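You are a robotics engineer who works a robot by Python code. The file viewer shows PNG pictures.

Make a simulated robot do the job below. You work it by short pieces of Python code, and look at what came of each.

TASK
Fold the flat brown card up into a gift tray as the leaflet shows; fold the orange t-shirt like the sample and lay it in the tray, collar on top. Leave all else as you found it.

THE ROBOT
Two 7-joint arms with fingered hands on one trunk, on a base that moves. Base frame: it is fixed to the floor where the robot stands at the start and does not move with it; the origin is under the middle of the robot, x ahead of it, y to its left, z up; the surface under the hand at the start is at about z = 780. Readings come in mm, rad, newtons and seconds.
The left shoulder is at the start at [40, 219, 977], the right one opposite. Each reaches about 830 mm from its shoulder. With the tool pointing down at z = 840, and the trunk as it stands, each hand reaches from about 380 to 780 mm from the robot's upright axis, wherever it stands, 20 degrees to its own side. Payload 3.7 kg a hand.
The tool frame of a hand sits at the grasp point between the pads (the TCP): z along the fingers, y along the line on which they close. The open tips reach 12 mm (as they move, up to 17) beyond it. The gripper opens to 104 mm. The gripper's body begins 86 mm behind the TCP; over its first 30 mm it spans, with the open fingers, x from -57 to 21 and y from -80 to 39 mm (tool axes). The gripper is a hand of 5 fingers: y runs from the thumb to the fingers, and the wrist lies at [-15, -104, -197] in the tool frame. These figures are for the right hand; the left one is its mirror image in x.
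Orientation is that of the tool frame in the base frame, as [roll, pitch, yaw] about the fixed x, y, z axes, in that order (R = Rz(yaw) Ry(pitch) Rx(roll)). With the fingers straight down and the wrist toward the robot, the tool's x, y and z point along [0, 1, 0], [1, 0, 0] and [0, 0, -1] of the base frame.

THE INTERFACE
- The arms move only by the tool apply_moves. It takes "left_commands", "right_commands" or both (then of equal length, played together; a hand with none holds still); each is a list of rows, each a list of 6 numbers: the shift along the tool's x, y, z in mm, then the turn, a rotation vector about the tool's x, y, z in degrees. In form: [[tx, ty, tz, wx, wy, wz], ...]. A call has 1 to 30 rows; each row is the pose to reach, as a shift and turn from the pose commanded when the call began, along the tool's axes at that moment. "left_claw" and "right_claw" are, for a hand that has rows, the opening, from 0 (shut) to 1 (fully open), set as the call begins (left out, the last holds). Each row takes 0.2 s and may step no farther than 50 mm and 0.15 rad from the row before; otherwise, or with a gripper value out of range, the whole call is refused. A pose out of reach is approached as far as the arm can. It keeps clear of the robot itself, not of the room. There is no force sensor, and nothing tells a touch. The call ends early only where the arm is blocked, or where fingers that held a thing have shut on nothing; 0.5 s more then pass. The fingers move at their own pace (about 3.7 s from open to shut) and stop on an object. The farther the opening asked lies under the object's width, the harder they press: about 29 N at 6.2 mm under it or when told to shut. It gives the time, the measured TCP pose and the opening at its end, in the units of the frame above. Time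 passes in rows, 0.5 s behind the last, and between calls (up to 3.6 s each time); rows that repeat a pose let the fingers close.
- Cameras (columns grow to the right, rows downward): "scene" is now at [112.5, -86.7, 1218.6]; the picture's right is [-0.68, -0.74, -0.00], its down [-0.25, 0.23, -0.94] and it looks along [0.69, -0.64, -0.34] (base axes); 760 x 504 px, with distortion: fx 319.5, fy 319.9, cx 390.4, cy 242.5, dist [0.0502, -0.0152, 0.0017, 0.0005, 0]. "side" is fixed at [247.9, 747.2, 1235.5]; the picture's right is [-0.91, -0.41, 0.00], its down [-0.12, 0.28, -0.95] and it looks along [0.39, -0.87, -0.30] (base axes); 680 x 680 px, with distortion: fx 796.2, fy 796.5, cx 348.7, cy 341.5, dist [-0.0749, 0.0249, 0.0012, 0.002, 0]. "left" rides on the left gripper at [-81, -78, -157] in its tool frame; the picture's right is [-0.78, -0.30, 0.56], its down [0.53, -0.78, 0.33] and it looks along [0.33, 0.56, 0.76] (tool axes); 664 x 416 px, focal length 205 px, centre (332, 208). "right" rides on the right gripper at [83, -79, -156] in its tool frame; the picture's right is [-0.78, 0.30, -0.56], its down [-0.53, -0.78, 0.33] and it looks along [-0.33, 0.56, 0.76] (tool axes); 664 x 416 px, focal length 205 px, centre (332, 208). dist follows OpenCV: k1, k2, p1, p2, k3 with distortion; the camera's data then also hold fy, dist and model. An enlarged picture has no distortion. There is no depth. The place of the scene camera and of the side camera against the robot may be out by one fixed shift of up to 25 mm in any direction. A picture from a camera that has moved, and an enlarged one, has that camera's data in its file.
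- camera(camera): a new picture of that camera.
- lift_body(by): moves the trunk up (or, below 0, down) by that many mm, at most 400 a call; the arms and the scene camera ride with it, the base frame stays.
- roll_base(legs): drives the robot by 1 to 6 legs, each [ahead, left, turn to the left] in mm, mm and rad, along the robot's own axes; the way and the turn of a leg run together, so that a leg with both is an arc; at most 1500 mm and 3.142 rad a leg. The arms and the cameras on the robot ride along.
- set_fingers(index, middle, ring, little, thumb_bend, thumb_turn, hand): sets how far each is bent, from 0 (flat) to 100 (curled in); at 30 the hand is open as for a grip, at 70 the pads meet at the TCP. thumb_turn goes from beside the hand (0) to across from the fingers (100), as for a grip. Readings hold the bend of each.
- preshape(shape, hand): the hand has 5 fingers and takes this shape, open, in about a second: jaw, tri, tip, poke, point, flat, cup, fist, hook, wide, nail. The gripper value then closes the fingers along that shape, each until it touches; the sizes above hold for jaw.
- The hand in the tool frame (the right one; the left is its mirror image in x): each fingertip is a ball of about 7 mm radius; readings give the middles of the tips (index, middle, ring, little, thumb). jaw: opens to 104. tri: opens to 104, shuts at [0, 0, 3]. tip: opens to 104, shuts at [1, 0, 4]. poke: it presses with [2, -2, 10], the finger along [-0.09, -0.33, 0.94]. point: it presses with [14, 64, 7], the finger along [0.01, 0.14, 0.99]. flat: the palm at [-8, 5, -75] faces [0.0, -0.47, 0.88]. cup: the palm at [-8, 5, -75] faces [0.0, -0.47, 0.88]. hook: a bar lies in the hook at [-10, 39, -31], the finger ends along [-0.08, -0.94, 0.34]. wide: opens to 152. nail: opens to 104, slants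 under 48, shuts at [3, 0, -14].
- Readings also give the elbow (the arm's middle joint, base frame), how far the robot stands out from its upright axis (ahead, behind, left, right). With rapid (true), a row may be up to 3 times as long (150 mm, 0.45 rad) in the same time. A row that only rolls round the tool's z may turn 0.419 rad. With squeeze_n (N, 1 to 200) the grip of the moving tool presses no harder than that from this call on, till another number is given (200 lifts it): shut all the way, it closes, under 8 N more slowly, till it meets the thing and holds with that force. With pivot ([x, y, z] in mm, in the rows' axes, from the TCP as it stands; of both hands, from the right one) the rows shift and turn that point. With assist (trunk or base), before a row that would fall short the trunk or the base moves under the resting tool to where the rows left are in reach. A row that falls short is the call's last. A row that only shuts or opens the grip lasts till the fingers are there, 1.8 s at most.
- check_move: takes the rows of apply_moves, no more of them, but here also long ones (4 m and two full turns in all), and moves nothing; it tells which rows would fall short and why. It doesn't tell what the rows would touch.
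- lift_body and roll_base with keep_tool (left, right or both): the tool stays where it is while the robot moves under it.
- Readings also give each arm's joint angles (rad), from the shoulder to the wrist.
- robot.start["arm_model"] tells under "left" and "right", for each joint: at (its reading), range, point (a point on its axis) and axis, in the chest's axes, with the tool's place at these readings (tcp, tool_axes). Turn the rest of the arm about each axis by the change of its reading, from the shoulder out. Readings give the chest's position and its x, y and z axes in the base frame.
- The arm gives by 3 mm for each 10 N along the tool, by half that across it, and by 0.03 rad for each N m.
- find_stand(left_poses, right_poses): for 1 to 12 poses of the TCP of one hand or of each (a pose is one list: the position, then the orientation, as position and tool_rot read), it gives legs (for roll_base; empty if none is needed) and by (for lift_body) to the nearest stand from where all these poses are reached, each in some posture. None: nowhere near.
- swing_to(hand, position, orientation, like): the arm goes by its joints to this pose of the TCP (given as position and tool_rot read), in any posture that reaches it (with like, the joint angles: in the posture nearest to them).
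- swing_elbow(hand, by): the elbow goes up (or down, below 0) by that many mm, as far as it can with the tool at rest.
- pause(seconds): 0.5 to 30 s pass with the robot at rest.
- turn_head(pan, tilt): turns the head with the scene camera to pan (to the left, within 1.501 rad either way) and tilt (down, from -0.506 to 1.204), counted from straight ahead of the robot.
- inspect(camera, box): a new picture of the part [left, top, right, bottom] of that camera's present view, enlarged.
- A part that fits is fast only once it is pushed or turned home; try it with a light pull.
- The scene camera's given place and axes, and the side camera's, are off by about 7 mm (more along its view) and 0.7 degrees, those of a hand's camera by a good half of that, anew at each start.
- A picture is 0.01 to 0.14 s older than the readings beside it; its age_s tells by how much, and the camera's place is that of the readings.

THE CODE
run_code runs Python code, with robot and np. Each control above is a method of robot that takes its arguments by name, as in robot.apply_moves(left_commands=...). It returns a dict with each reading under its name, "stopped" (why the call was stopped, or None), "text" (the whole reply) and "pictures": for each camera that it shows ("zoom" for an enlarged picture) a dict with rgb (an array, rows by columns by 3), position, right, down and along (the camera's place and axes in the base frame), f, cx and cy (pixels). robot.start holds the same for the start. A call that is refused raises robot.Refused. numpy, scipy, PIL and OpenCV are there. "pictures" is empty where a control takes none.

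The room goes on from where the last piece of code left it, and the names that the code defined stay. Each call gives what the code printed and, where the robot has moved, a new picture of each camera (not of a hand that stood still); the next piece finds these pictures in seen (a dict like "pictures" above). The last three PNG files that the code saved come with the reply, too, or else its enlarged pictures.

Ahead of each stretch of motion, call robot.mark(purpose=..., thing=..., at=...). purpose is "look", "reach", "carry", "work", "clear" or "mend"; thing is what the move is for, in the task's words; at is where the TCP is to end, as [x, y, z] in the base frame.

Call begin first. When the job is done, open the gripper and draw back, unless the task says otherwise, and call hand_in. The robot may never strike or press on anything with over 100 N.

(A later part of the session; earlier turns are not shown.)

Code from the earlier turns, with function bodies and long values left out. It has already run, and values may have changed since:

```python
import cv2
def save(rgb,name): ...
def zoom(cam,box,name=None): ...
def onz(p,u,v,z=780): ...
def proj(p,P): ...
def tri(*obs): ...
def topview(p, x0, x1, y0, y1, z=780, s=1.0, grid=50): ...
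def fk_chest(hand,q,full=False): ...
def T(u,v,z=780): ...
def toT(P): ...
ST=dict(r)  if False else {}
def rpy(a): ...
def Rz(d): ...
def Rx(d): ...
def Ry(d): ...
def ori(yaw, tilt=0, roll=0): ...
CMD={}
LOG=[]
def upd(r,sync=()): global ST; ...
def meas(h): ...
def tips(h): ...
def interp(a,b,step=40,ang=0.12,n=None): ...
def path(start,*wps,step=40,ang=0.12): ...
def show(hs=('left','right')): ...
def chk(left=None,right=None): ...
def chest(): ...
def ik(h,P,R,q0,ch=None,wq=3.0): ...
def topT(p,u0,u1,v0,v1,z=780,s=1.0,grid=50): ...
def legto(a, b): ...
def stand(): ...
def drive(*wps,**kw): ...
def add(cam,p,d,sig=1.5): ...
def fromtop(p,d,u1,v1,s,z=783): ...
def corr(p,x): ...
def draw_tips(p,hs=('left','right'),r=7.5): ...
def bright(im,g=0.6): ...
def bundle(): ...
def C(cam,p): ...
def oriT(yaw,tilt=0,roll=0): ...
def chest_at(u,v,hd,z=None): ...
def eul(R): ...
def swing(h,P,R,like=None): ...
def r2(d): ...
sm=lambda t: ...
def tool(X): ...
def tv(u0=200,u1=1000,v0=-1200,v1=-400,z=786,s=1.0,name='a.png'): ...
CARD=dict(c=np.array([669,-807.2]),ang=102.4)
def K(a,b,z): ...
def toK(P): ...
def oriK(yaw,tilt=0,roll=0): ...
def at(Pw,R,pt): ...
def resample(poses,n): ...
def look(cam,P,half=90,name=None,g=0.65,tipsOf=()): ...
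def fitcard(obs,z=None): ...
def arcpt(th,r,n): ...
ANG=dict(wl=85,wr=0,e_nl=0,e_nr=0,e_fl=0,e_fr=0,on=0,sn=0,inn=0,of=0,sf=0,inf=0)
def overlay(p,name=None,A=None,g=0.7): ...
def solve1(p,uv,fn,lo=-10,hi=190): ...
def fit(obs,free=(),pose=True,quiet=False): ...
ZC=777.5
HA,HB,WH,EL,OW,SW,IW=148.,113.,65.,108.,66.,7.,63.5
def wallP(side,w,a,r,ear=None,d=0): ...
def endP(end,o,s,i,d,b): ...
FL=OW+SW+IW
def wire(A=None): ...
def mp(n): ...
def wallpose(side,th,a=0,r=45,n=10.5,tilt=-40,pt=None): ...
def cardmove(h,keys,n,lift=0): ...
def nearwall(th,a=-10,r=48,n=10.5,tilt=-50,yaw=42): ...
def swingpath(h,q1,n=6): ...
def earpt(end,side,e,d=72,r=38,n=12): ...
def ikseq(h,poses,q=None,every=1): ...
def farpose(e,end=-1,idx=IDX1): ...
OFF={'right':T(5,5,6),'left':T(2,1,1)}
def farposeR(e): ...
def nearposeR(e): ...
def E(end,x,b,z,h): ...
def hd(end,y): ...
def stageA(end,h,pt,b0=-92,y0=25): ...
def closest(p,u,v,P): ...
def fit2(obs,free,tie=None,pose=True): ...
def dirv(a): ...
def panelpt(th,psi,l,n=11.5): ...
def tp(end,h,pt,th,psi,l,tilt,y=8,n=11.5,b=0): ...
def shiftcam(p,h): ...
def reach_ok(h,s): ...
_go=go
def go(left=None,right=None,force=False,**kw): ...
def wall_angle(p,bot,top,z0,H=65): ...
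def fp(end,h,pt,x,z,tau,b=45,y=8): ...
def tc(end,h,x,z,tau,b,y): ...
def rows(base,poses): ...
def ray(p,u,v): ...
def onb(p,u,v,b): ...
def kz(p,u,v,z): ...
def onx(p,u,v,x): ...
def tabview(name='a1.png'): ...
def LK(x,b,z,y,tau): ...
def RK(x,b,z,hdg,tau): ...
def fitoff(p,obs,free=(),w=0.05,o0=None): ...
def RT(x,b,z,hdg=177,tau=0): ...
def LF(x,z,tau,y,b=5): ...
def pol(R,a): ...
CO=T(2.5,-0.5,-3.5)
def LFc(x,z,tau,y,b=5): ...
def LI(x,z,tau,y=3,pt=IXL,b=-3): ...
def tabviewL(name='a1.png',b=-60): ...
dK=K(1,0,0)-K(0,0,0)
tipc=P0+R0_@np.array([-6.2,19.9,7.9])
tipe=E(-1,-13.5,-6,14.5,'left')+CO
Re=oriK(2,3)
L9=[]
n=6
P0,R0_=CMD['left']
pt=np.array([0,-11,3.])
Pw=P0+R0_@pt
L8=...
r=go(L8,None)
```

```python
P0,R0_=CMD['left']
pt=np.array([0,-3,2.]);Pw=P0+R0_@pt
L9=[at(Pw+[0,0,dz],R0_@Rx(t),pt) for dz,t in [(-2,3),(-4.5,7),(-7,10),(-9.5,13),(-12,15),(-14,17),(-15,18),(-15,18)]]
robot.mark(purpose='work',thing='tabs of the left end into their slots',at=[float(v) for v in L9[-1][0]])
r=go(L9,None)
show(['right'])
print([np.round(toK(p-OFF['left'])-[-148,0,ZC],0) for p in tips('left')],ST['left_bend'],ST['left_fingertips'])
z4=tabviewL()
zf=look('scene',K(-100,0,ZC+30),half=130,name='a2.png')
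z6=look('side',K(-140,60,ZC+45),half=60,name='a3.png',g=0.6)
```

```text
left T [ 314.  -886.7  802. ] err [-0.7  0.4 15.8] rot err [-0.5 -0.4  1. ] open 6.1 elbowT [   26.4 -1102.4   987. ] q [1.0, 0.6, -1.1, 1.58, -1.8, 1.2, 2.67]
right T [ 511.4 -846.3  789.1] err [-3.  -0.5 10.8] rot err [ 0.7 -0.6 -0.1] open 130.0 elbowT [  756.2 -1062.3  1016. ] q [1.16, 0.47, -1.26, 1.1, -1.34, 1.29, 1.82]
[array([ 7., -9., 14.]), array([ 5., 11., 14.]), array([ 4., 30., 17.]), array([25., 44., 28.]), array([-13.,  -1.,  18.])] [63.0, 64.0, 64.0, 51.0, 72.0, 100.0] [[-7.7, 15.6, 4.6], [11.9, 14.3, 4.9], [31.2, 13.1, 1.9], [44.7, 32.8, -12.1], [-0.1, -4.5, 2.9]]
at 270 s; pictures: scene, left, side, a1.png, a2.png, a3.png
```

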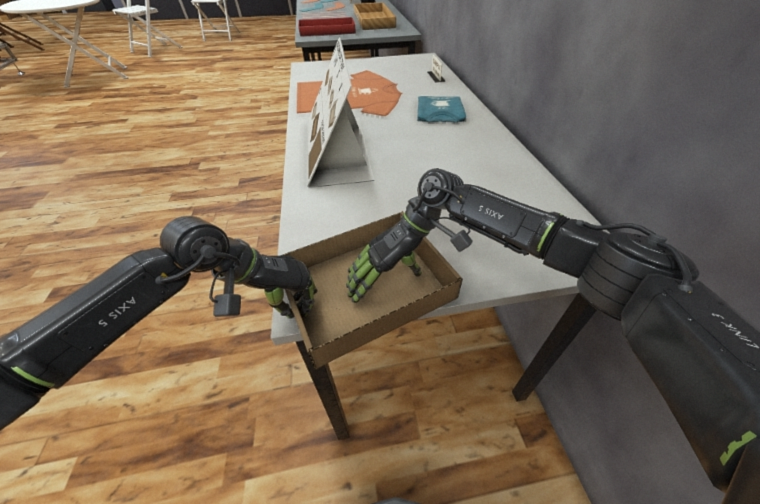

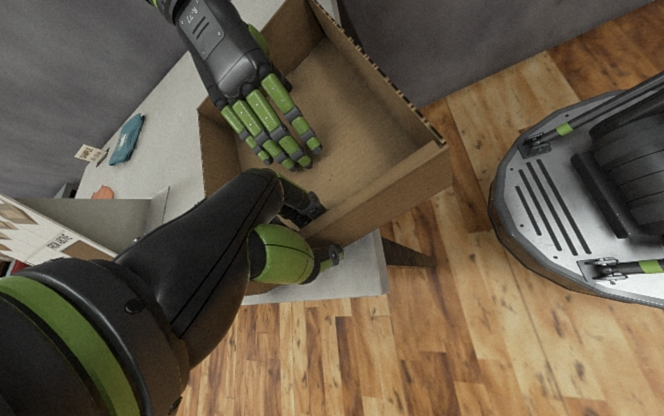

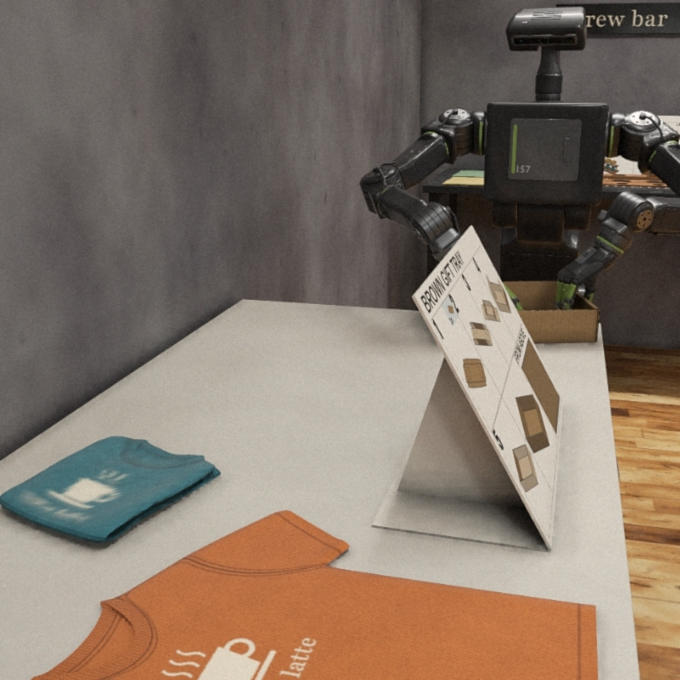

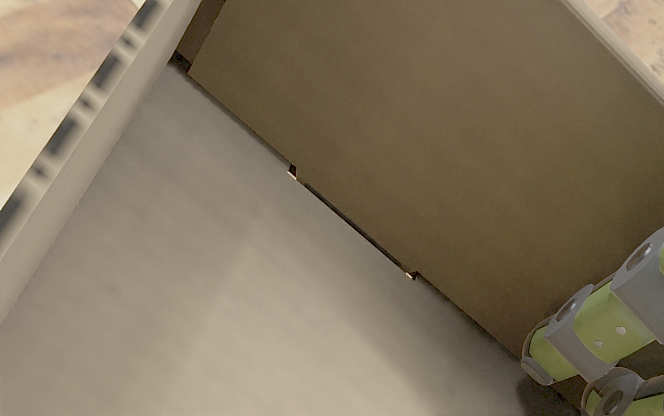

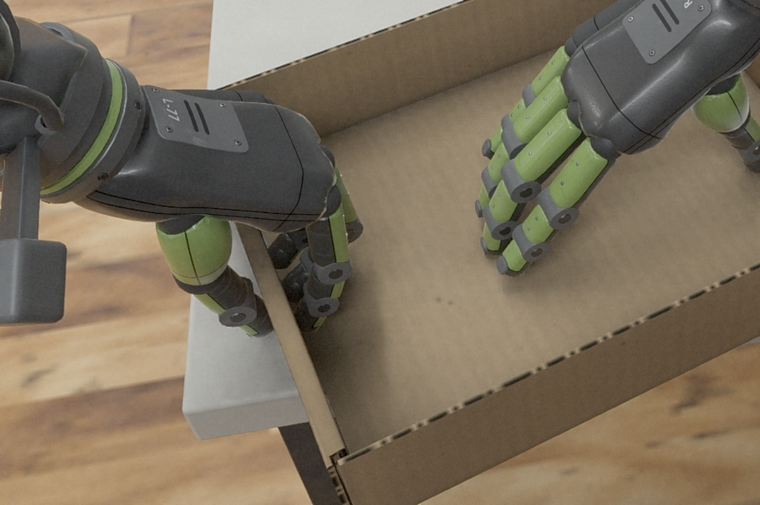

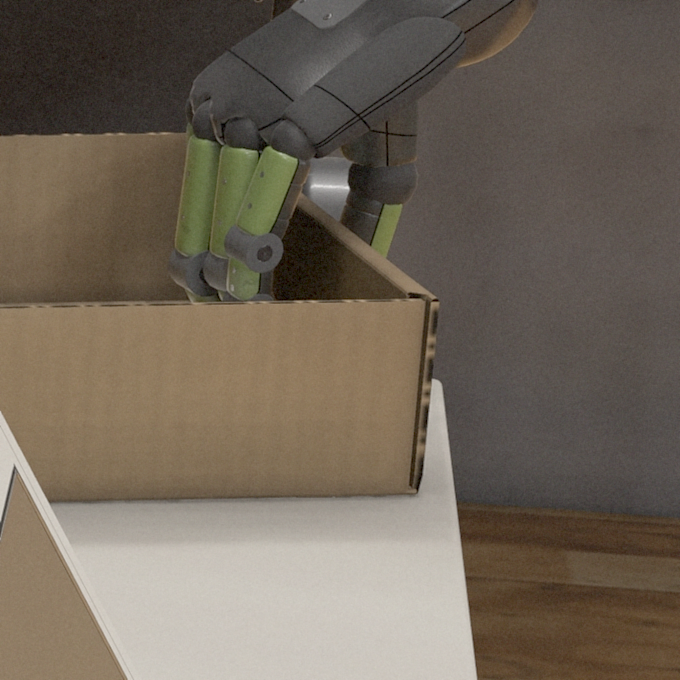

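```python
im=bright(z4['rgb'],0.45)[140:300,260:460];save(cv2.resize(im,None,fx=4,fy=4,interpolation=cv2.INTER_CUBIC),'a1.png')
zt=C('scene',zoom('scene',[265,20,485,166]));save(bright(zt['rgb'],0.8),'a2.png')
ps=C('scene',robot.camera(camera='scene')['pictures']['scene'])
for uv in [(290,62),(436,52)]: print(toT(onz(ps,*uv,776)))
print(robot.start['pictures'].keys())
```

```text
[259.5 746.9 776. ]
[1092.8  755.6  776. ]
dict_keys(['scene', 'right', 'left', 'side'])
at 270 s; pictures: a1.png, a2.png
```

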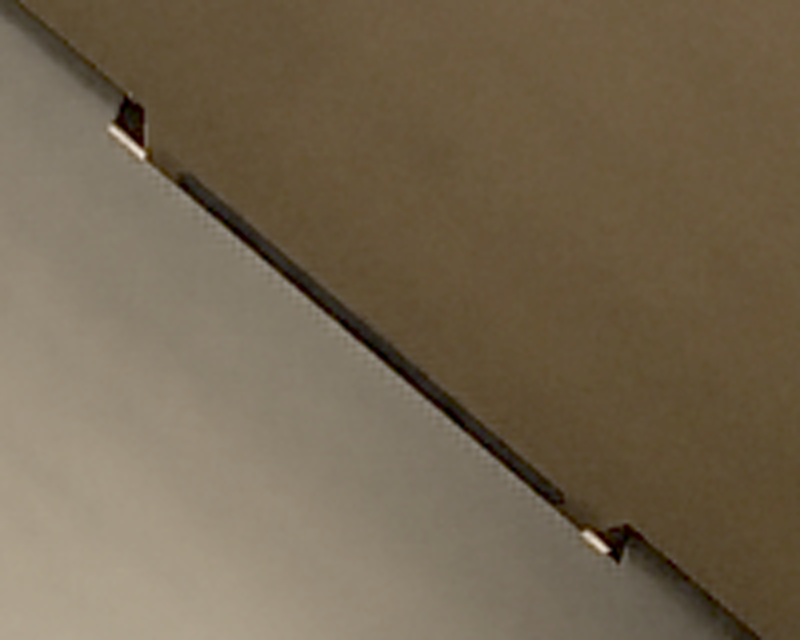

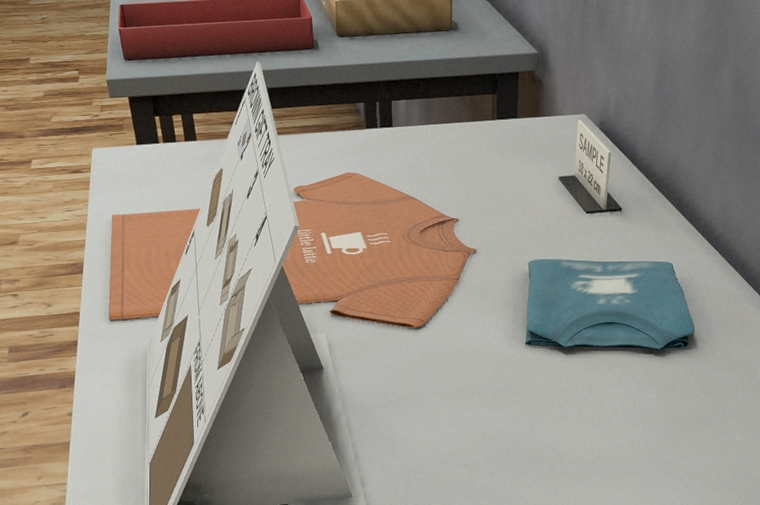

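```python
for nm,uv in dict(hemL=(111,215),hemR=(109,320),slL_low=(293,189),slL_up=(352,173),colL=(459,219),colR=(476,251),slR_low=(331,311),slR_up=(423,328),pitR=(345,300),neck=(408,232),tblL=(92,149),tblR=(584,115),tblF=(66,500)).items():
    print(nm,toT(onz(zt,*uv,777)))
pside=C('side',robot.camera(camera='side')['pictures']['side'])
for nm,uv in dict(hemR=(596,604),slR_low=(348,547),slR_up=(285,511),pitR=(331,566),colR=(103,601),tblF=(632,660)).items():
    print('side',nm,toT(onz(pside,*uv,777)))
for k in ('left','right'):
    p=robot.start['pictures'][k];save(bright(p['rgb'],0.7),'s_%s.png'%k)
```

```text
hemL [303.9 389.  777. ]
hemR [302.9  52.7 777. ]
slL_low [556.4 438.  777. ]
slL_up [647.9 486.6 777. ]
colL [761.8 276.3 777. ]
colR [759.5 164.  777. ]
slR_low [555.4  24.3 777. ]
slR_up [651.2 -42.  777. ]
pitR [575.6  51.1 777. ]
neck [686.6 245.  777. ]
tblL [274.3 677.6 777. ]
tblR [1058.   683.1  777. ]
tblF [ 266.5 -326.   777. ]
side hemR [307.3  14.9 777. ]
side slR_low [558.9 -21.6 777. ]
side slR_up [648.3 -76.2 777. ]
side pitR [566.8  16.6 777. ]
side colR [761.8 125.8 777. ]
side tblF [280.2  87.1 777. ]
at 270 s; pictures: s_left.png, s_right.png
```

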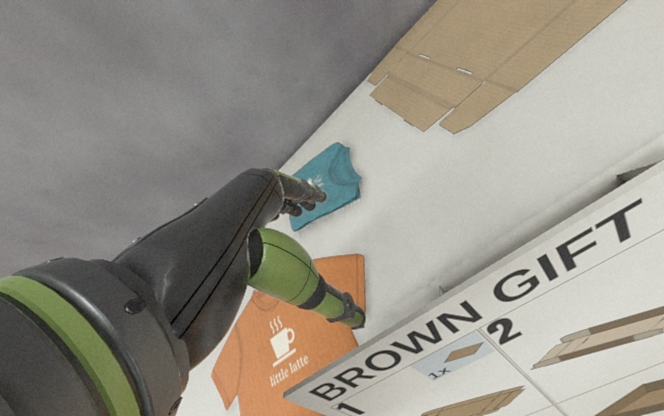

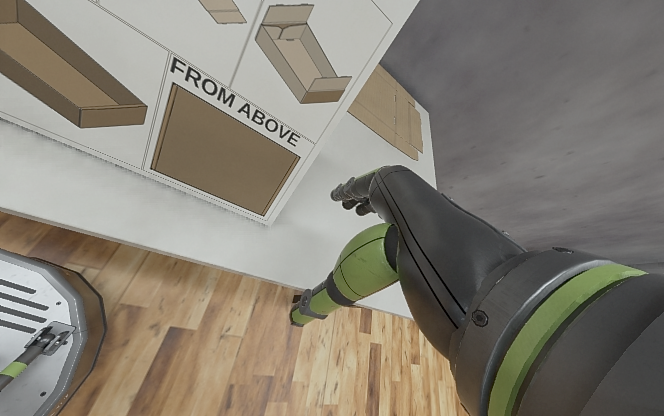

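```python
za=zoom('side',[40,560,200,680]);zb=zoom('side',[520,570,680,680]);zc=zoom('side',[0,420,230,560])
save(bright(za['rgb'],0.8),'a1.png');save(bright(zb['rgb'],0.8),'a2.png');save(bright(zc['rgb'],0.7),'a3.png')
```

```text
at 270 s; pictures: a1.png, a2.png, a3.png
```

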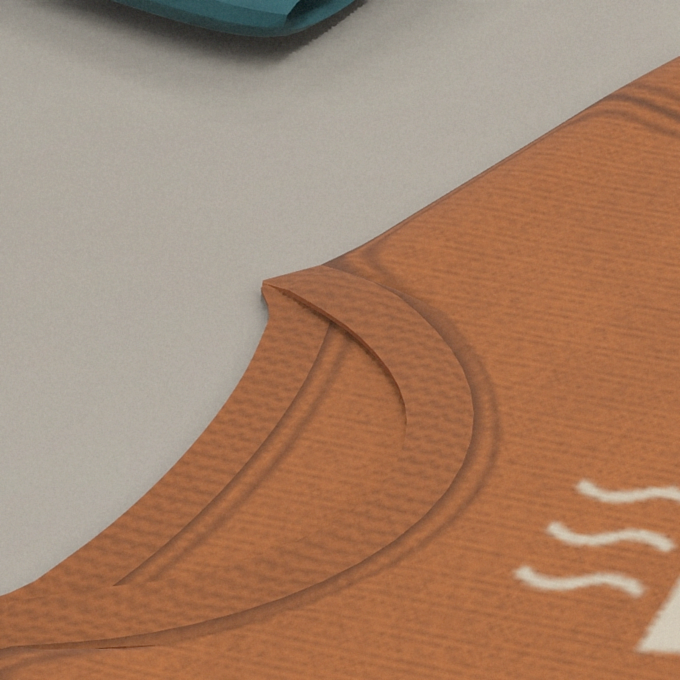

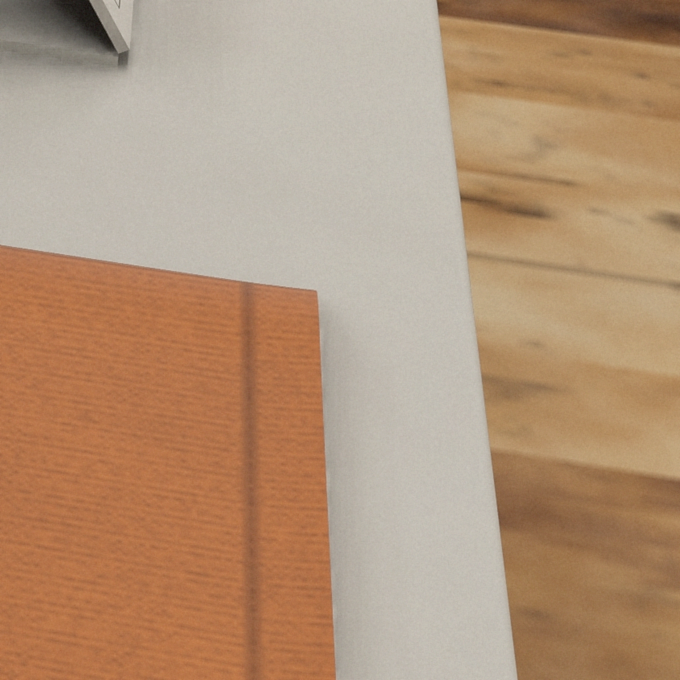

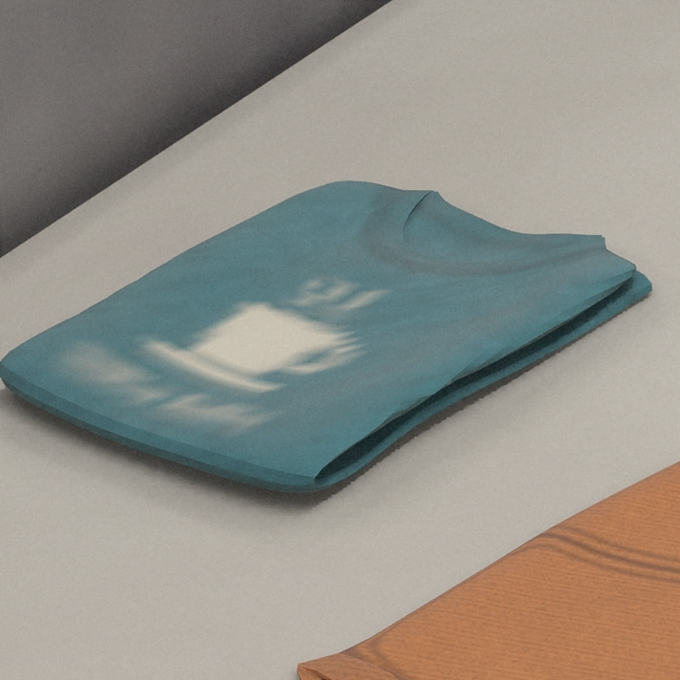

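```python
def chestAt(u,v,hdg,z):
    R=Rz(9.5+hdg);return T(u,v,z),R
def segd(a,b,c,d):
    s=np.linspace(0,1,9)[:,None];A=a+s*(b-a);B=c+s*(d-c);return np.min(np.linalg.norm(A[:,None]-B[None],axis=2))
def caps(h,P,R,pts):
    cam=P+R@np.array([83 if h=='right' else -81,-79,-156.]);sx=1 if h=='right' else -1
    return [(pts[1],pts[3],55),(pts[3],pts[5],48),(pts[5],P+R@np.array([-15*sx,0,-60.]),48),(P+R@np.array([-15*sx,0,-60.]),P+R@np.array([-15*sx,0,-15.]),35),(cam,pts[5],28)]
def clear2(c1,c2): return min(segd(a,b,c,d)-r-s for a,b,r in c1 for c,d,s in c2)
def chestclear(cs,ch):
    c,Rc=ch;m=1e9
    for a,b,r in cs[1:]:
        for t in np.linspace(0,1,6):
            p=Rc.T@(a+t*(b-a)-c);q=np.maximum(np.abs(p-[0,0,-100])-[110,130,380],0);m=min(m,np.linalg.norm(q)-r)
    return m
QR=np.array([1.0,0.8,-1.0,1.5,1.0,-1.1,0.3]);QL=np.array([1.3,0.5,-1.25,0.9,1.2,-1.3,0.4])
def evalpair(ch,pl,pr,ql=QL,qr=QR):
    ql,el,ptl=ik('left',*pl,ql,ch,wq=1.0);qr,er,ptr=ik('right',*pr,qr,ch,wq=1.0)
    cl,cr=caps('left',*pl,ptl),caps('right',*pr,ptr)
    return dict(el=el,er=er,arm=clear2(cl,cr),chest=min(chestclear(cl,ch),chestclear(cr,ch)),ql=ql,qr=qr)
import itertools,time
t0=time.time();res=[]
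for us,vs,hs,zc in itertools.product([-10],[260,320,380,440],[-30,-42,-55],[1050]):
    ch=chestAt(us,vs,hs,zc);out=[]
    for (v,z,hl,tl) in [(94,785,-30,0),(284,980,-30,0),(274,785,0,0),(94,975,-10,-25)]:
        e=evalpair(ch,(T(728,v,z),oriT(hl,tl)),(T(322,v,z),oriT(10,0)))
        out.append((round(e['ql'][3],2),round(max(e['el'],e['er'])),round(e['arm']),round(e['chest'])))
    print(us,vs,hs,zc,out)
print(time.time()-t0)
```

```text
-10 260 -30 1050 [(np.float64(0.75), 0, 175, 119), (np.float64(1.16), 0, 51, 47), (np.float64(1.28), 0, 61, 50), (np.float64(1.27), 0, 150, 119)]
-10 260 -42 1050 [(np.float64(1.12), 0, 171, 106), (np.float64(1.38), 0, 27, 23), (np.float64(1.5), 0, 45, 28), (np.float64(1.52), 0, 153, 106)]
-10 260 -55 1050 [(np.float64(1.38), 0, 141, 80), (np.float64(1.53), 0, 6, 2), (np.float64(1.67), 7, 29, 11), (np.float64(1.74), 0, 129, 80)]
-10 320 -30 1050 [(np.float64(0.14), 1, 156, 149), (np.float64(1.07), 0, 90, 56), (np.float64(1.15), 0, 99, 59), (np.float64(1.02), 0, 149, 149)]
-10 320 -42 1050 [(np.float64(0.89), 0, 208, 146), (np.float64(1.32), 0, 64, 42), (np.float64(1.41), 0, 80, 43), (np.float64(1.33), 0, 153, 146)]
-10 320 -55 1050 [(np.float64(1.22), 0, 190, 129), (np.float64(1.5), 0, 29, 34), (np.float64(1.6), 0, 53, 39), (np.float64(1.58), 0, 154, 129)]
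-10 380 -30 1050 [(np.float64(0.13), 27, 178, 179), (np.float64(0.93), 0, 130, 84), (np.float64(0.96), 0, 134, 89), (np.float64(0.64), 0, 143, 179)]
-10 380 -42 1050 [(np.float64(0.49), 0, 214, 186), (np.float64(1.22), 0, 110, 59), (np.float64(1.27), 0, 121, 66), (np.float64(1.07), 0, 152, 186)]
-10 380 -55 1050 [(np.float64(1.0), 0, 229, 178), (np.float64(1.44), 0, 71, 43), (np.float64(1.5), 0, 93, 46), (np.float64(1.38), 0, 154, 178)]
-10 440 -30 1050 [(np.float64(0.13), 56, 204, 192), (np.float64(0.69), 0, 159, 114), (np.float64(0.66), 0, 155, 119), (np.float64(0.13), 18, 129, 183)]
-10 440 -42 1050 [(np.float64(0.13), 21, 198, 215), (np.float64(1.07), 0, 156, 99), (np.float64(1.08), 0, 161, 106), (np.float64(0.68), 0, 149, 226)]
-10 440 -55 1050 [(np.float64(0.65), 0, 234, 209), (np.float64(1.33), 0, 122, 73), (np.float64(1.36), 0, 137, 80), (np.float64(1.12), 0, 154, 227)]
4.469517469406128
at 270 s; pictures: none, as the robot has not moved
```

```python
import inspect
show()
print(CARD)
```

```text
left T [ 314.  -886.7  802. ] err [-0.7  0.4 15.8] rot err [-0.5 -0.4  1. ] open 6.1 elbowT [   26.4 -1102.4   987. ] q [1.0, 0.6, -1.1, 1.58, -1.8, 1.2, 2.67]
right T [ 511.4 -846.3  789.1] err [-3.  -0.5 10.8] rot err [ 0.7 -0.6 -0.1] open 130.0 elbowT [  756.2 -1062.3  1016. ] q [1.16, 0.47, -1.26, 1.1, -1.34, 1.29, 1.82]
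{'c': array([ 456.7, -845. ]), 'ang': np.float64(15.873303346054113)}
at 270 s; pictures: none, as the robot has not moved
```

```python
import dis
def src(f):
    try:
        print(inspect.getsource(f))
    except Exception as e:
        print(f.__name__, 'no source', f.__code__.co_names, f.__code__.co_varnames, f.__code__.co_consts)
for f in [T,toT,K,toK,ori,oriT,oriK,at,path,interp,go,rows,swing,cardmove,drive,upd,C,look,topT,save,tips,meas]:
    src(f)
p=robot.camera(camera='scene')['pictures']['scene']
save(p['rgb'],'s.png')
pl=robot.camera(camera='left')['pictures']['left']; save(pl['rgb'],'l.png')
pr=robot.camera(camera='right')['pictures']['right']; save(pr['rgb'],'r.png')
```

```text
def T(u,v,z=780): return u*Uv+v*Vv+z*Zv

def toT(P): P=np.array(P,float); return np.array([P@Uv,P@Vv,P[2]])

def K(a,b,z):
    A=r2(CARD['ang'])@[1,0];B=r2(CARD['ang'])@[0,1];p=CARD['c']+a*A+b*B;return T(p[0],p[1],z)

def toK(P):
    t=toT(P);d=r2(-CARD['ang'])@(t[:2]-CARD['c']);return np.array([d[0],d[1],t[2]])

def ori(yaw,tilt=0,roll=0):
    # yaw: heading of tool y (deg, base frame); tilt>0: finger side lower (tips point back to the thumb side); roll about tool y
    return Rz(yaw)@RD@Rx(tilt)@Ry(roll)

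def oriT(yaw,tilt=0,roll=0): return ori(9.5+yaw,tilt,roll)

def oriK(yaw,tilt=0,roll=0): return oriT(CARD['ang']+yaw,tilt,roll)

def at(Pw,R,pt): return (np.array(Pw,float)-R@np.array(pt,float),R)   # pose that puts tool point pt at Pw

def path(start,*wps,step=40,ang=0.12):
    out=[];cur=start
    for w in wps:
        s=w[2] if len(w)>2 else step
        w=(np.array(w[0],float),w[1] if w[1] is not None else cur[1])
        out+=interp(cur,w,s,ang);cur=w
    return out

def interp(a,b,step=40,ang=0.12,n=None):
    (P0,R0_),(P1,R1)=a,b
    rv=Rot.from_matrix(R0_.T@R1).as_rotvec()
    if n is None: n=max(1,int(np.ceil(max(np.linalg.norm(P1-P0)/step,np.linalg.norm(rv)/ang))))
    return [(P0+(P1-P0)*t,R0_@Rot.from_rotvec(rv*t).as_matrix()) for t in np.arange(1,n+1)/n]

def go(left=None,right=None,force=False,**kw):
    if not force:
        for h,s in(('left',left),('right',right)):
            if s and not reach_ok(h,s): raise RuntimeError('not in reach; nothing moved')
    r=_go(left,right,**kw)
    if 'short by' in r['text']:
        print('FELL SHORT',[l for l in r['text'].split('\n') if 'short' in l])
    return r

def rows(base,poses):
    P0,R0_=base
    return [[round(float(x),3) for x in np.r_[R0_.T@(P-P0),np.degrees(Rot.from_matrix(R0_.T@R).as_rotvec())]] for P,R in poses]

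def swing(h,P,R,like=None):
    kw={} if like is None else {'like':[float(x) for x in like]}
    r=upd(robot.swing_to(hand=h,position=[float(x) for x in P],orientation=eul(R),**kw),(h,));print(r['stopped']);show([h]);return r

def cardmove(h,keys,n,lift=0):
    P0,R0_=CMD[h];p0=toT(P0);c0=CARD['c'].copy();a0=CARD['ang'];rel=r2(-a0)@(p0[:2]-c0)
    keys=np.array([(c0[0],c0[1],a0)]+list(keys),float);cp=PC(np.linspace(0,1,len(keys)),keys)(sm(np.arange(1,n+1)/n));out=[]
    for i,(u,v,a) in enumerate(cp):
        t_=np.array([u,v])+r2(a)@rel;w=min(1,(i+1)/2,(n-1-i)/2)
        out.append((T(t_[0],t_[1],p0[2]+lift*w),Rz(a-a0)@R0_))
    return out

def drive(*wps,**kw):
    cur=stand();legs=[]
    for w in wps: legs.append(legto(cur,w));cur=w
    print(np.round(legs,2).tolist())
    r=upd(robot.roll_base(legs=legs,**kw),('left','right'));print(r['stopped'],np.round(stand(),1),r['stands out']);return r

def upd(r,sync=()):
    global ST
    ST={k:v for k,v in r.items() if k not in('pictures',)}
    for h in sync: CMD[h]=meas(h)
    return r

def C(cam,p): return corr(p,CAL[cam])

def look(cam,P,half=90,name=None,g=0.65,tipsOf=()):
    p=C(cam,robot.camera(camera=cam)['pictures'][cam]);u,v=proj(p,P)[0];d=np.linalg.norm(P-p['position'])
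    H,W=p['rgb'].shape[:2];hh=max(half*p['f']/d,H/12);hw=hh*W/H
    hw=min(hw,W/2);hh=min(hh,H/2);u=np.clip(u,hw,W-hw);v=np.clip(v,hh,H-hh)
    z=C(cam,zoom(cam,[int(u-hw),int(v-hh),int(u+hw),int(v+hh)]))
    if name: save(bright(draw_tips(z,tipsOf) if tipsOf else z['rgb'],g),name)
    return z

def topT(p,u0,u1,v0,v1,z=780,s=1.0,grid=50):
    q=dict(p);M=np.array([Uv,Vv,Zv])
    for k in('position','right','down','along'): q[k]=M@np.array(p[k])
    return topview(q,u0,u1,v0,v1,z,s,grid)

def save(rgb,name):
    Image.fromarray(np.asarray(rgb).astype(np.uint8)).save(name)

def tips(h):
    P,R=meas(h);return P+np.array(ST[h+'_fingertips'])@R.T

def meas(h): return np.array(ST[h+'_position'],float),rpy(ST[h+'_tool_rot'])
at 270 s; pictures: s.png, l.png, r.png
```

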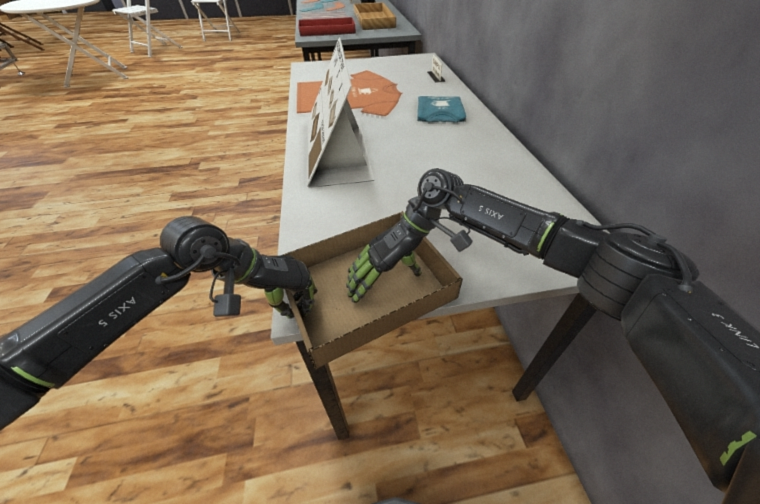

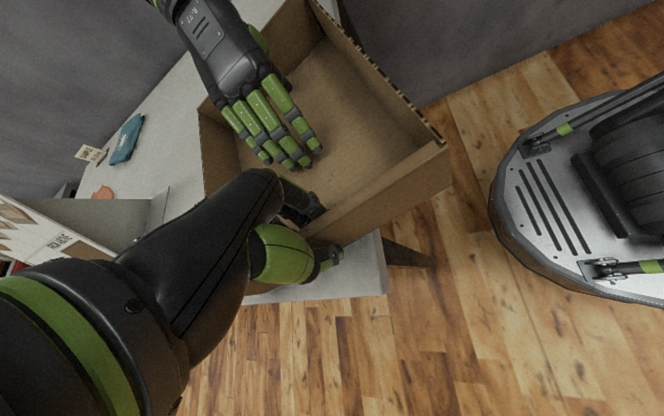

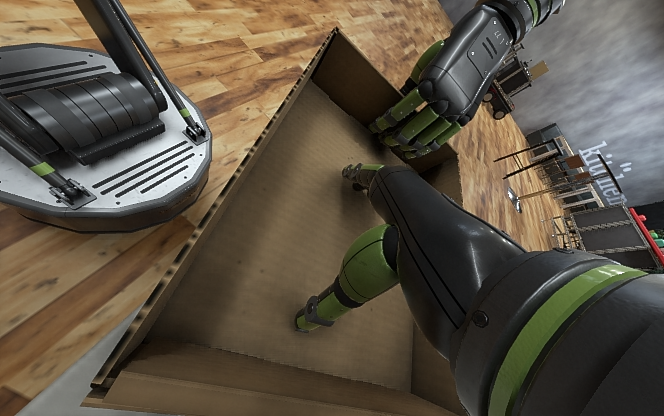

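```python
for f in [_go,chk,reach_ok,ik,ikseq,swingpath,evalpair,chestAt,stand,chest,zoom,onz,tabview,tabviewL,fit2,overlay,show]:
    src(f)
CARD['c']=np.array([453.,-846.])
def slide(u,v,a,n=10):
    s=cardmove('left',[(u,v,a)],n,0)
    P0,R0_=CMD['left']
    return [(P0+[0,0,6],R0_),(P0+[0,0,11.5],R0_),(P0+[0,0,12.5],R0_)]+[(P+[0,0,13.5 if i<n-1 else 11.5],R) for i,(P,R) in enumerate(s)]
for a in(0,5):
    L=slide(530,-765,a)
    print(toT(L[-1][0]))
    print(robot.check_move(left_commands=rows(CMD['left'],L))['text'])
    print(ikseq('left',L,every=3))
```

```text
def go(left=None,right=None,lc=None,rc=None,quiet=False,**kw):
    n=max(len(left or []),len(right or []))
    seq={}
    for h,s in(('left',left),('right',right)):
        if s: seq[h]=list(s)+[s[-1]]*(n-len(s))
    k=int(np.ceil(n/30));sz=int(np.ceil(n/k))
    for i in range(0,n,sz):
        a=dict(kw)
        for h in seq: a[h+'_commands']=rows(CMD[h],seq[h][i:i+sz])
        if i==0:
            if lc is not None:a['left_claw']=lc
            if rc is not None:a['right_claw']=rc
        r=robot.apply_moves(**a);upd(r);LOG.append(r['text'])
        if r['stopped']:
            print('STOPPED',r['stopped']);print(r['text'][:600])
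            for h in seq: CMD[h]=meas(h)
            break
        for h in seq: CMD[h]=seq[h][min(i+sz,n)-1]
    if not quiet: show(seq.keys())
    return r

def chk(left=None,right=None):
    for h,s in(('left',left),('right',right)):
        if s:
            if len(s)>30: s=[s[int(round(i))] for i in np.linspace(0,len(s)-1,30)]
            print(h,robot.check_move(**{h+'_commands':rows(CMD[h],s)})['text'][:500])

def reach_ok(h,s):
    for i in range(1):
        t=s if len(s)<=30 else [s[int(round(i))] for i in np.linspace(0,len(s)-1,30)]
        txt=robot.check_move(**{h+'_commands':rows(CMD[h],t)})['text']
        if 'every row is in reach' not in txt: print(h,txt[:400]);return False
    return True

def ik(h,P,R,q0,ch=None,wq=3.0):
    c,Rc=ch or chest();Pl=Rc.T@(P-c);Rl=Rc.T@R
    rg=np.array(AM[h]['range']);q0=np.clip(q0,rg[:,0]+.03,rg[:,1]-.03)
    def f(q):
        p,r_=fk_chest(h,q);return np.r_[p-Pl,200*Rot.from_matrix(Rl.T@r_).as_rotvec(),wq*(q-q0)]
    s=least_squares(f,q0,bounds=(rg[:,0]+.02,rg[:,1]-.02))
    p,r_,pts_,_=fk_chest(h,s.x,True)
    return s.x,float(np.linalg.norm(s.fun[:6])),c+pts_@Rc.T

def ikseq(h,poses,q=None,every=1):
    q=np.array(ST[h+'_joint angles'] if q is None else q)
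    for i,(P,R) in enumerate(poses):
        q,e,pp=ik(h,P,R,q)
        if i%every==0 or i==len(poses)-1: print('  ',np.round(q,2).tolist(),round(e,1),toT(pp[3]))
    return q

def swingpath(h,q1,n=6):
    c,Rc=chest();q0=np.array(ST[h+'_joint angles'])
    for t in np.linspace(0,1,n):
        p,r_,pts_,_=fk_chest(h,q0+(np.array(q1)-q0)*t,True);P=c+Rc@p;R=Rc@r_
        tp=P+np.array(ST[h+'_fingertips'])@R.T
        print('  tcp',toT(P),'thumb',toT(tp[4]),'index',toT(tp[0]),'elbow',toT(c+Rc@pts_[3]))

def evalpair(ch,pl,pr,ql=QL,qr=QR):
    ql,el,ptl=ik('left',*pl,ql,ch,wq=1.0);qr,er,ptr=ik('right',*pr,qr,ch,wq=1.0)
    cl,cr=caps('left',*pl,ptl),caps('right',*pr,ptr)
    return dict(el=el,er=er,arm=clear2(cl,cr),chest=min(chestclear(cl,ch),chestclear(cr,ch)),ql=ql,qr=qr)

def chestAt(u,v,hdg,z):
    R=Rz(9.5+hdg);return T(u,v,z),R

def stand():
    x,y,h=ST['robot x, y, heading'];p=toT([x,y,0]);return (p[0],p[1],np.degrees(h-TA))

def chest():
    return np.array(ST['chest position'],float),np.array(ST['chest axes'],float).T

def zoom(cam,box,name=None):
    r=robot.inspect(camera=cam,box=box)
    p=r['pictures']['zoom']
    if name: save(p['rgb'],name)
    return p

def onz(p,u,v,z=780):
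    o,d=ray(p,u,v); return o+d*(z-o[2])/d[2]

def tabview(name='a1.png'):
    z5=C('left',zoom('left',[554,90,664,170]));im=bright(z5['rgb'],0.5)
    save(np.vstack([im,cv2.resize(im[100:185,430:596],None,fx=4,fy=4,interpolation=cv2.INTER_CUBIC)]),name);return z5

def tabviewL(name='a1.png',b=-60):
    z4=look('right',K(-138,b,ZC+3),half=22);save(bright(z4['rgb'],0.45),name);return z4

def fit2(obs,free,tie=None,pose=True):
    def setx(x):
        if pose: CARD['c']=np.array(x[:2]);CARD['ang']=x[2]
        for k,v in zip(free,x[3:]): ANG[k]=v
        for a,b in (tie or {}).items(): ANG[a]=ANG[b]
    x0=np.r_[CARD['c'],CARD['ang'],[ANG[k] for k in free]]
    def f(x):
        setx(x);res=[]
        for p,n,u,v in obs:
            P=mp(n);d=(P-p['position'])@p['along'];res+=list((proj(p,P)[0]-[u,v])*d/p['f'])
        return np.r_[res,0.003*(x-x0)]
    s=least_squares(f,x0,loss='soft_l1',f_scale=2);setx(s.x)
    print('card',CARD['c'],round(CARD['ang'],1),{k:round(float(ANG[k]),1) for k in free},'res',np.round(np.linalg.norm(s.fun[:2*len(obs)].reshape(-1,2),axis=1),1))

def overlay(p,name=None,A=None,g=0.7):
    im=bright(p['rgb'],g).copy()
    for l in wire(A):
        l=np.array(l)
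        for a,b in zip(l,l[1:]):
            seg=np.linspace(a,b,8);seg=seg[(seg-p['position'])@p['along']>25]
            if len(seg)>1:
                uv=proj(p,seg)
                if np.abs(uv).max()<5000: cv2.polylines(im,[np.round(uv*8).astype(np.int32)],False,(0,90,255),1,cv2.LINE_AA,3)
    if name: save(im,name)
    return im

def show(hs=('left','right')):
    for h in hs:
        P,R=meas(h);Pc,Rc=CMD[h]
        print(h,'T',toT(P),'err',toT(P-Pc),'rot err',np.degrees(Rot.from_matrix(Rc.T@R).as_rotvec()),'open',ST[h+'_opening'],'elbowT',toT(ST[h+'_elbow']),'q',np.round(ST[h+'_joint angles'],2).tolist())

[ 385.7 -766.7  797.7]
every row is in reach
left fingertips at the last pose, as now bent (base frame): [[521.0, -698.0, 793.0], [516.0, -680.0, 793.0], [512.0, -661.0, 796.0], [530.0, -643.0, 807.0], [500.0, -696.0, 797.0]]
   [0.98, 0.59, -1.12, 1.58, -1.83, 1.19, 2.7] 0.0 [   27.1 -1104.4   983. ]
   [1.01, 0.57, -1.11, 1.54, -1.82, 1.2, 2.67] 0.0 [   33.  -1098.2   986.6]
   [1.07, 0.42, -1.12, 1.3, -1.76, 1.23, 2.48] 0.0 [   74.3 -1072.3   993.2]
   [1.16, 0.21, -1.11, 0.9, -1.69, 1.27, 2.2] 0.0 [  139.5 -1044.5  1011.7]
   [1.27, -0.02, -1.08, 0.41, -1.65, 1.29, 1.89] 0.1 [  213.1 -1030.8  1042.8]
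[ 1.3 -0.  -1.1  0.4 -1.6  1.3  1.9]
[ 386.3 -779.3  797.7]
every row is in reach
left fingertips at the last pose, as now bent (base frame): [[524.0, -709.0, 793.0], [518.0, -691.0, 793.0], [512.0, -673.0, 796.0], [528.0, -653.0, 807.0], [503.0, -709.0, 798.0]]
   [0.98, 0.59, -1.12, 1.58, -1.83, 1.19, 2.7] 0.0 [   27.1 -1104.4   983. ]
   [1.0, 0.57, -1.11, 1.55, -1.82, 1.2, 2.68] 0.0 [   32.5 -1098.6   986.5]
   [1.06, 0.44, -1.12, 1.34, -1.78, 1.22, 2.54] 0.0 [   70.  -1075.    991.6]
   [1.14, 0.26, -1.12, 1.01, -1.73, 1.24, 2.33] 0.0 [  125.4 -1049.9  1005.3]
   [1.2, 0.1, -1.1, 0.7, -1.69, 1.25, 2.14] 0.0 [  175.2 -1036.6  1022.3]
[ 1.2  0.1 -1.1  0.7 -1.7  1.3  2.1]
at 270 s; pictures: scene, side
```

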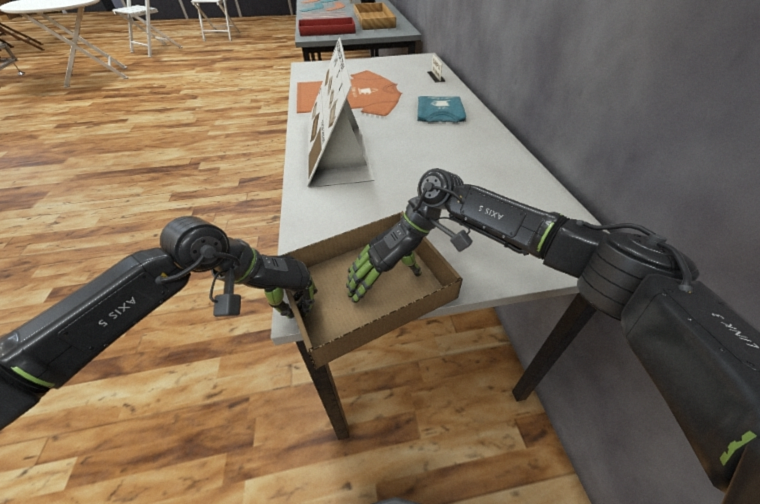

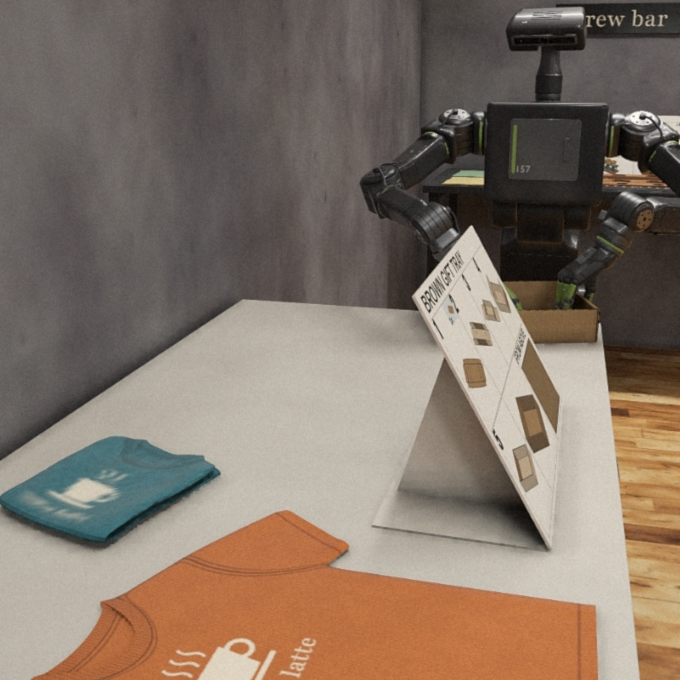

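```python
L=slide(525,-770,0,10)
P0,R0_=CMD['right']
Rr=[(P0+[0,0,d],R0_) for d in (10,40,80,115,135,142)]
robot.mark(purpose='carry',thing='gift tray',at=[float(x) for x in L[-1][0]])
r=go(L,Rr)
CARD['c']=np.array([525.,-770.]);CARD['ang']=0.
print(ST['left_opening'], np.round([toT(t) for t in tips('left')]))
```

```text
left T [ 380.4 -771.5  803.7] err [-0.3  0.2  6. ] rot err [ 0.1 -0.9  0.3] open 7.3 elbowT [  192.8 -1030.1  1037.1] q [1.25, 0.05, -1.1, 0.56, -1.63, 1.32, 1.97]
right T [ 513.7 -847.4  921.1] err [-0.7 -1.6  0.8] rot err [-0.   0.  -0.1] open 129.8 elbowT [  772.8 -1052.9  1073.9] q [1.36, 0.53, -1.2, 1.23, -1.25, 1.46, 2.02]
7.3 [[ 397. -778.  796.]
 [ 387. -758.  796.]
 [ 381. -742.  805.]
 [ 413. -726.  811.]
 [ 375. -776.  801.]]
at 274 s; pictures: scene, right, left, side
```

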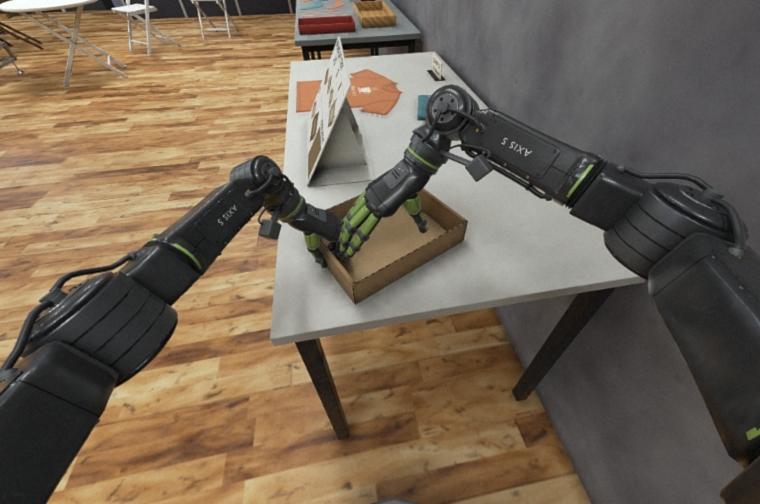

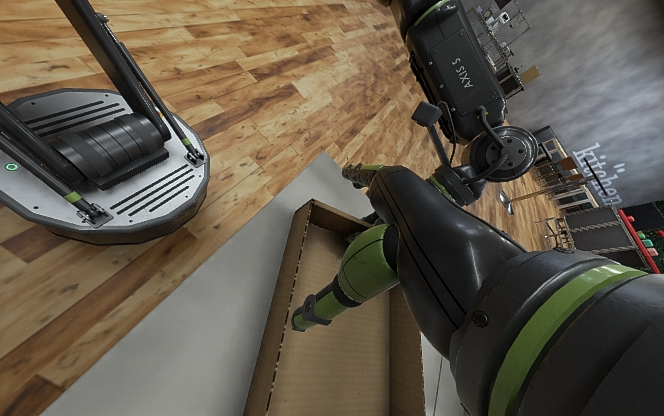

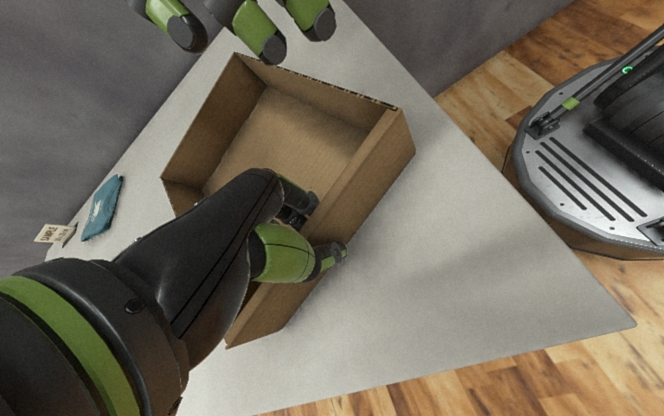

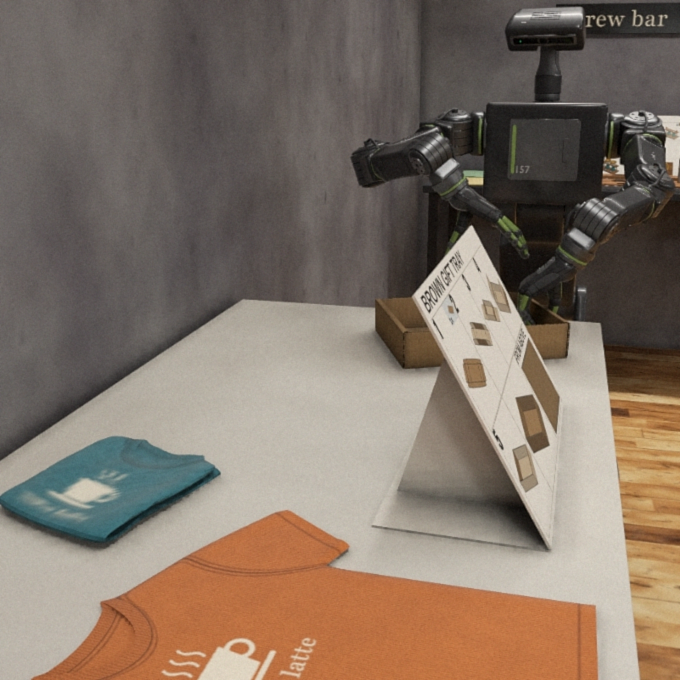

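```python
ps=C('scene',seen['scene'])
z=look('scene',T(500,-760,810),half=170,name='a1.png')
pl=C('left',seen['left'])
print(ANG)
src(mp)
```

```text
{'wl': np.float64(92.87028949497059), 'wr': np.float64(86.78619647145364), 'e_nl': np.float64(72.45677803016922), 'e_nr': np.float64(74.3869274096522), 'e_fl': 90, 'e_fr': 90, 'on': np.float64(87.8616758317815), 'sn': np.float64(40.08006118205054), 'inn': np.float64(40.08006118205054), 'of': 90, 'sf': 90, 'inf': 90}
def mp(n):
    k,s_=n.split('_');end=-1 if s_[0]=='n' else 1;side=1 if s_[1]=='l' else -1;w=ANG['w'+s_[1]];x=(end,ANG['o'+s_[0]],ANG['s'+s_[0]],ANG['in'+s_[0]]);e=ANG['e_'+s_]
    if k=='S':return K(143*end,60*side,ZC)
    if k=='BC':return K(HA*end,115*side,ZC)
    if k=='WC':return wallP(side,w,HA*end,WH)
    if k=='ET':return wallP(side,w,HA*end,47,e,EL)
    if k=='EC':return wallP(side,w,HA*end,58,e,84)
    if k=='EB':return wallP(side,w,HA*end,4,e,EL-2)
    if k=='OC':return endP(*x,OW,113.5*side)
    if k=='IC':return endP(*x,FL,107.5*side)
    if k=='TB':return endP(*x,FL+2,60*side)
at 274 s; pictures: a1.png
```

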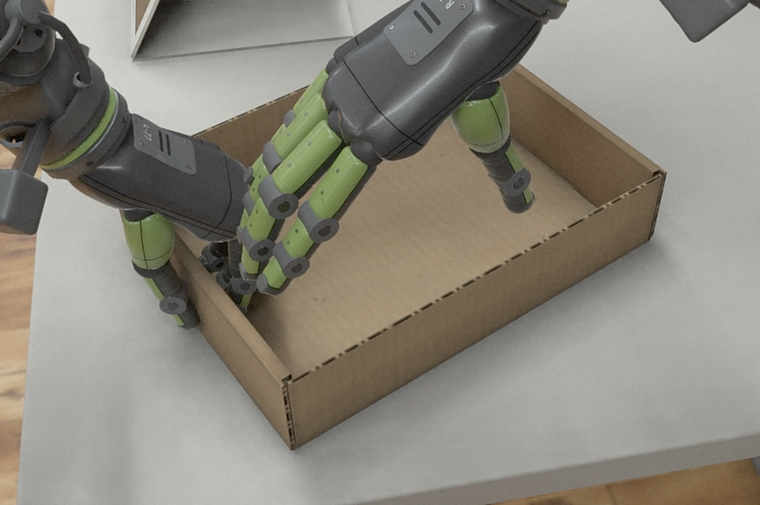

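```python
a=toT(onz(z,294,449,780));b=toT(onz(z,651,238,780));print(a,b,np.linalg.norm(b-a),np.degrees(np.arctan2(*(b-a)[1::-1])))
a2=toT(onz(z,285,381,845));b2=toT(onz(z,665,172,845));print(a2,b2,np.linalg.norm(b2-a2),np.degrees(np.arctan2(*(b2-a2)[1::-1])))
print(HA,WH,ZC,OW,FL)
ang=np.degrees(np.arctan2(*(b-a)[1::-1]));c=(a[:2]+b[:2])/2+r2(ang)@[0,115];print(c,ang)
CARD['c']=c;CARD['ang']=ang
print(np.round([toK(t-OFF['left']) for t in tips('left')]))
print({k:v for k,v in ST.items() if 'finger' in k or 'bend' in k})
z2=look('right',K(-138,-60,783),half=40,name='a2.png',g=0.5)
```

```text
[ 424.8 -881.7  780. ] [ 698.4 -754.8  780. ] 301.62533604941336 24.877626029343816
[ 425.4 -879.8  845. ] [ 697.1 -756.2  845. ] 298.54755067781946 24.454861512111375
148.0 65.0 777.5 66.0 136.5
[ 513.2 -713.9] 24.877626029343816
[[-140.   -8.  792.]
 [-140.   14.  792.]
 [-138.   31.  801.]
 [-103.   33.  807.]
 [-158.    3.  797.]]
{'left_bend': [60.0, 67.0, 72.0, 51.0, 71.0, 100.0], 'left_fingertips': [[-6.7, 17.0, 5.7], [13.4, 8.2, 6.1], [29.8, 1.8, -2.1], [44.7, 32.8, -12.1], [-4.4, -4.8, 3.2]], 'right_bend': [12.0, 14.0, 14.0, 12.0, 16.0, 100.0], 'right_fingertips': [[8.8, 82.1, -9.6], [-11.3, 86.2, -3.8], [-29.8, 80.6, -9.0], [-47.8, 68.8, -28.1], [-2.2, -61.4, 0.2]]}
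at 274 s; pictures: a2.png
```

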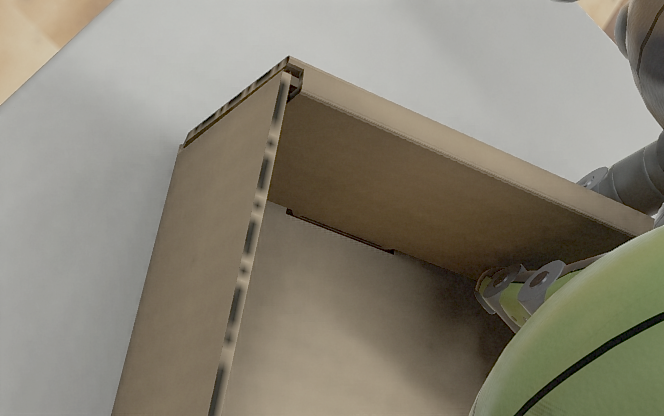

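```python
P0,R0_=CMD['left']
for dv in(-8,-15):
    L=path(CMD['left'],(P0+T(0,dv,0),Rz(-24)@R0_),ang=0.06)
    print(len(L),robot.check_move(left_commands=rows(CMD['left'],L))['text'][:300]);ikseq('left',L,every=4)
    L2=L+path(L[-1],(L[-1][0]+T(-5,-10,90),None));ikseq('left',L2,every=100)
```

```text
7 left hand would fall short: row 5, 6, 7 (row 5: the arm is stretched; short by 1.0 mm and 0.052 rad; the last pose is in reach with the trunk moved by -100.0 mm; with assist the robot looks for a place from which the rows are in reach)
left fingertips at the last pose, as now bent (base frame): [[51
   [1.25, 0.03, -1.1, 0.52, -1.63, 1.32, 1.89] 0.0 [  196.7 -1028.5  1035.2]
   [1.34, -0.14, -1.08, 0.14, -1.59, 1.43, 1.48] 1.8 [  250.1 -1026.8  1063.9]
   [1.34, -0.15, -1.09, 0.13, -1.59, 1.47, 1.38] 6.4 [  253.1 -1027.2  1065.2]
   [1.25, 0.03, -1.1, 0.52, -1.63, 1.32, 1.89] 0.0 [  196.7 -1028.5  1035.2]
   [1.39, 0.02, -1.07, 0.53, -1.57, 1.62, 1.66] 0.0 [  199.6 -1018.4  1080.5]
7 left hand would fall short: row 6, 7 (row 6: the arm is stretched; short by 1.0 mm and 0.052 rad; the last pose is in reach with the trunk moved by -50.0 mm; with assist the robot looks for a place from which the rows are in reach)
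left fingertips at the last pose, as now bent (base frame): [[518.0,
   [1.25, 0.04, -1.1, 0.54, -1.63, 1.32, 1.9] 0.0 [  194.6 -1028.8  1034.1]
   [1.3, -0.07, -1.09, 0.3, -1.6, 1.43, 1.57] 0.1 [  229.  -1026.3  1051.5]
   [1.34, -0.15, -1.09, 0.14, -1.59, 1.48, 1.39] 1.9 [  253.2 -1027.4  1064.3]
   [1.25, 0.04, -1.1, 0.54, -1.63, 1.32, 1.9] 0.0 [  194.6 -1028.8  1034.1]
   [1.37, 0.06, -1.07, 0.63, -1.56, 1.62, 1.71] 0.0 [  186.8 -1019.4  1073.2]
at 274 s; pictures: scene, side
```

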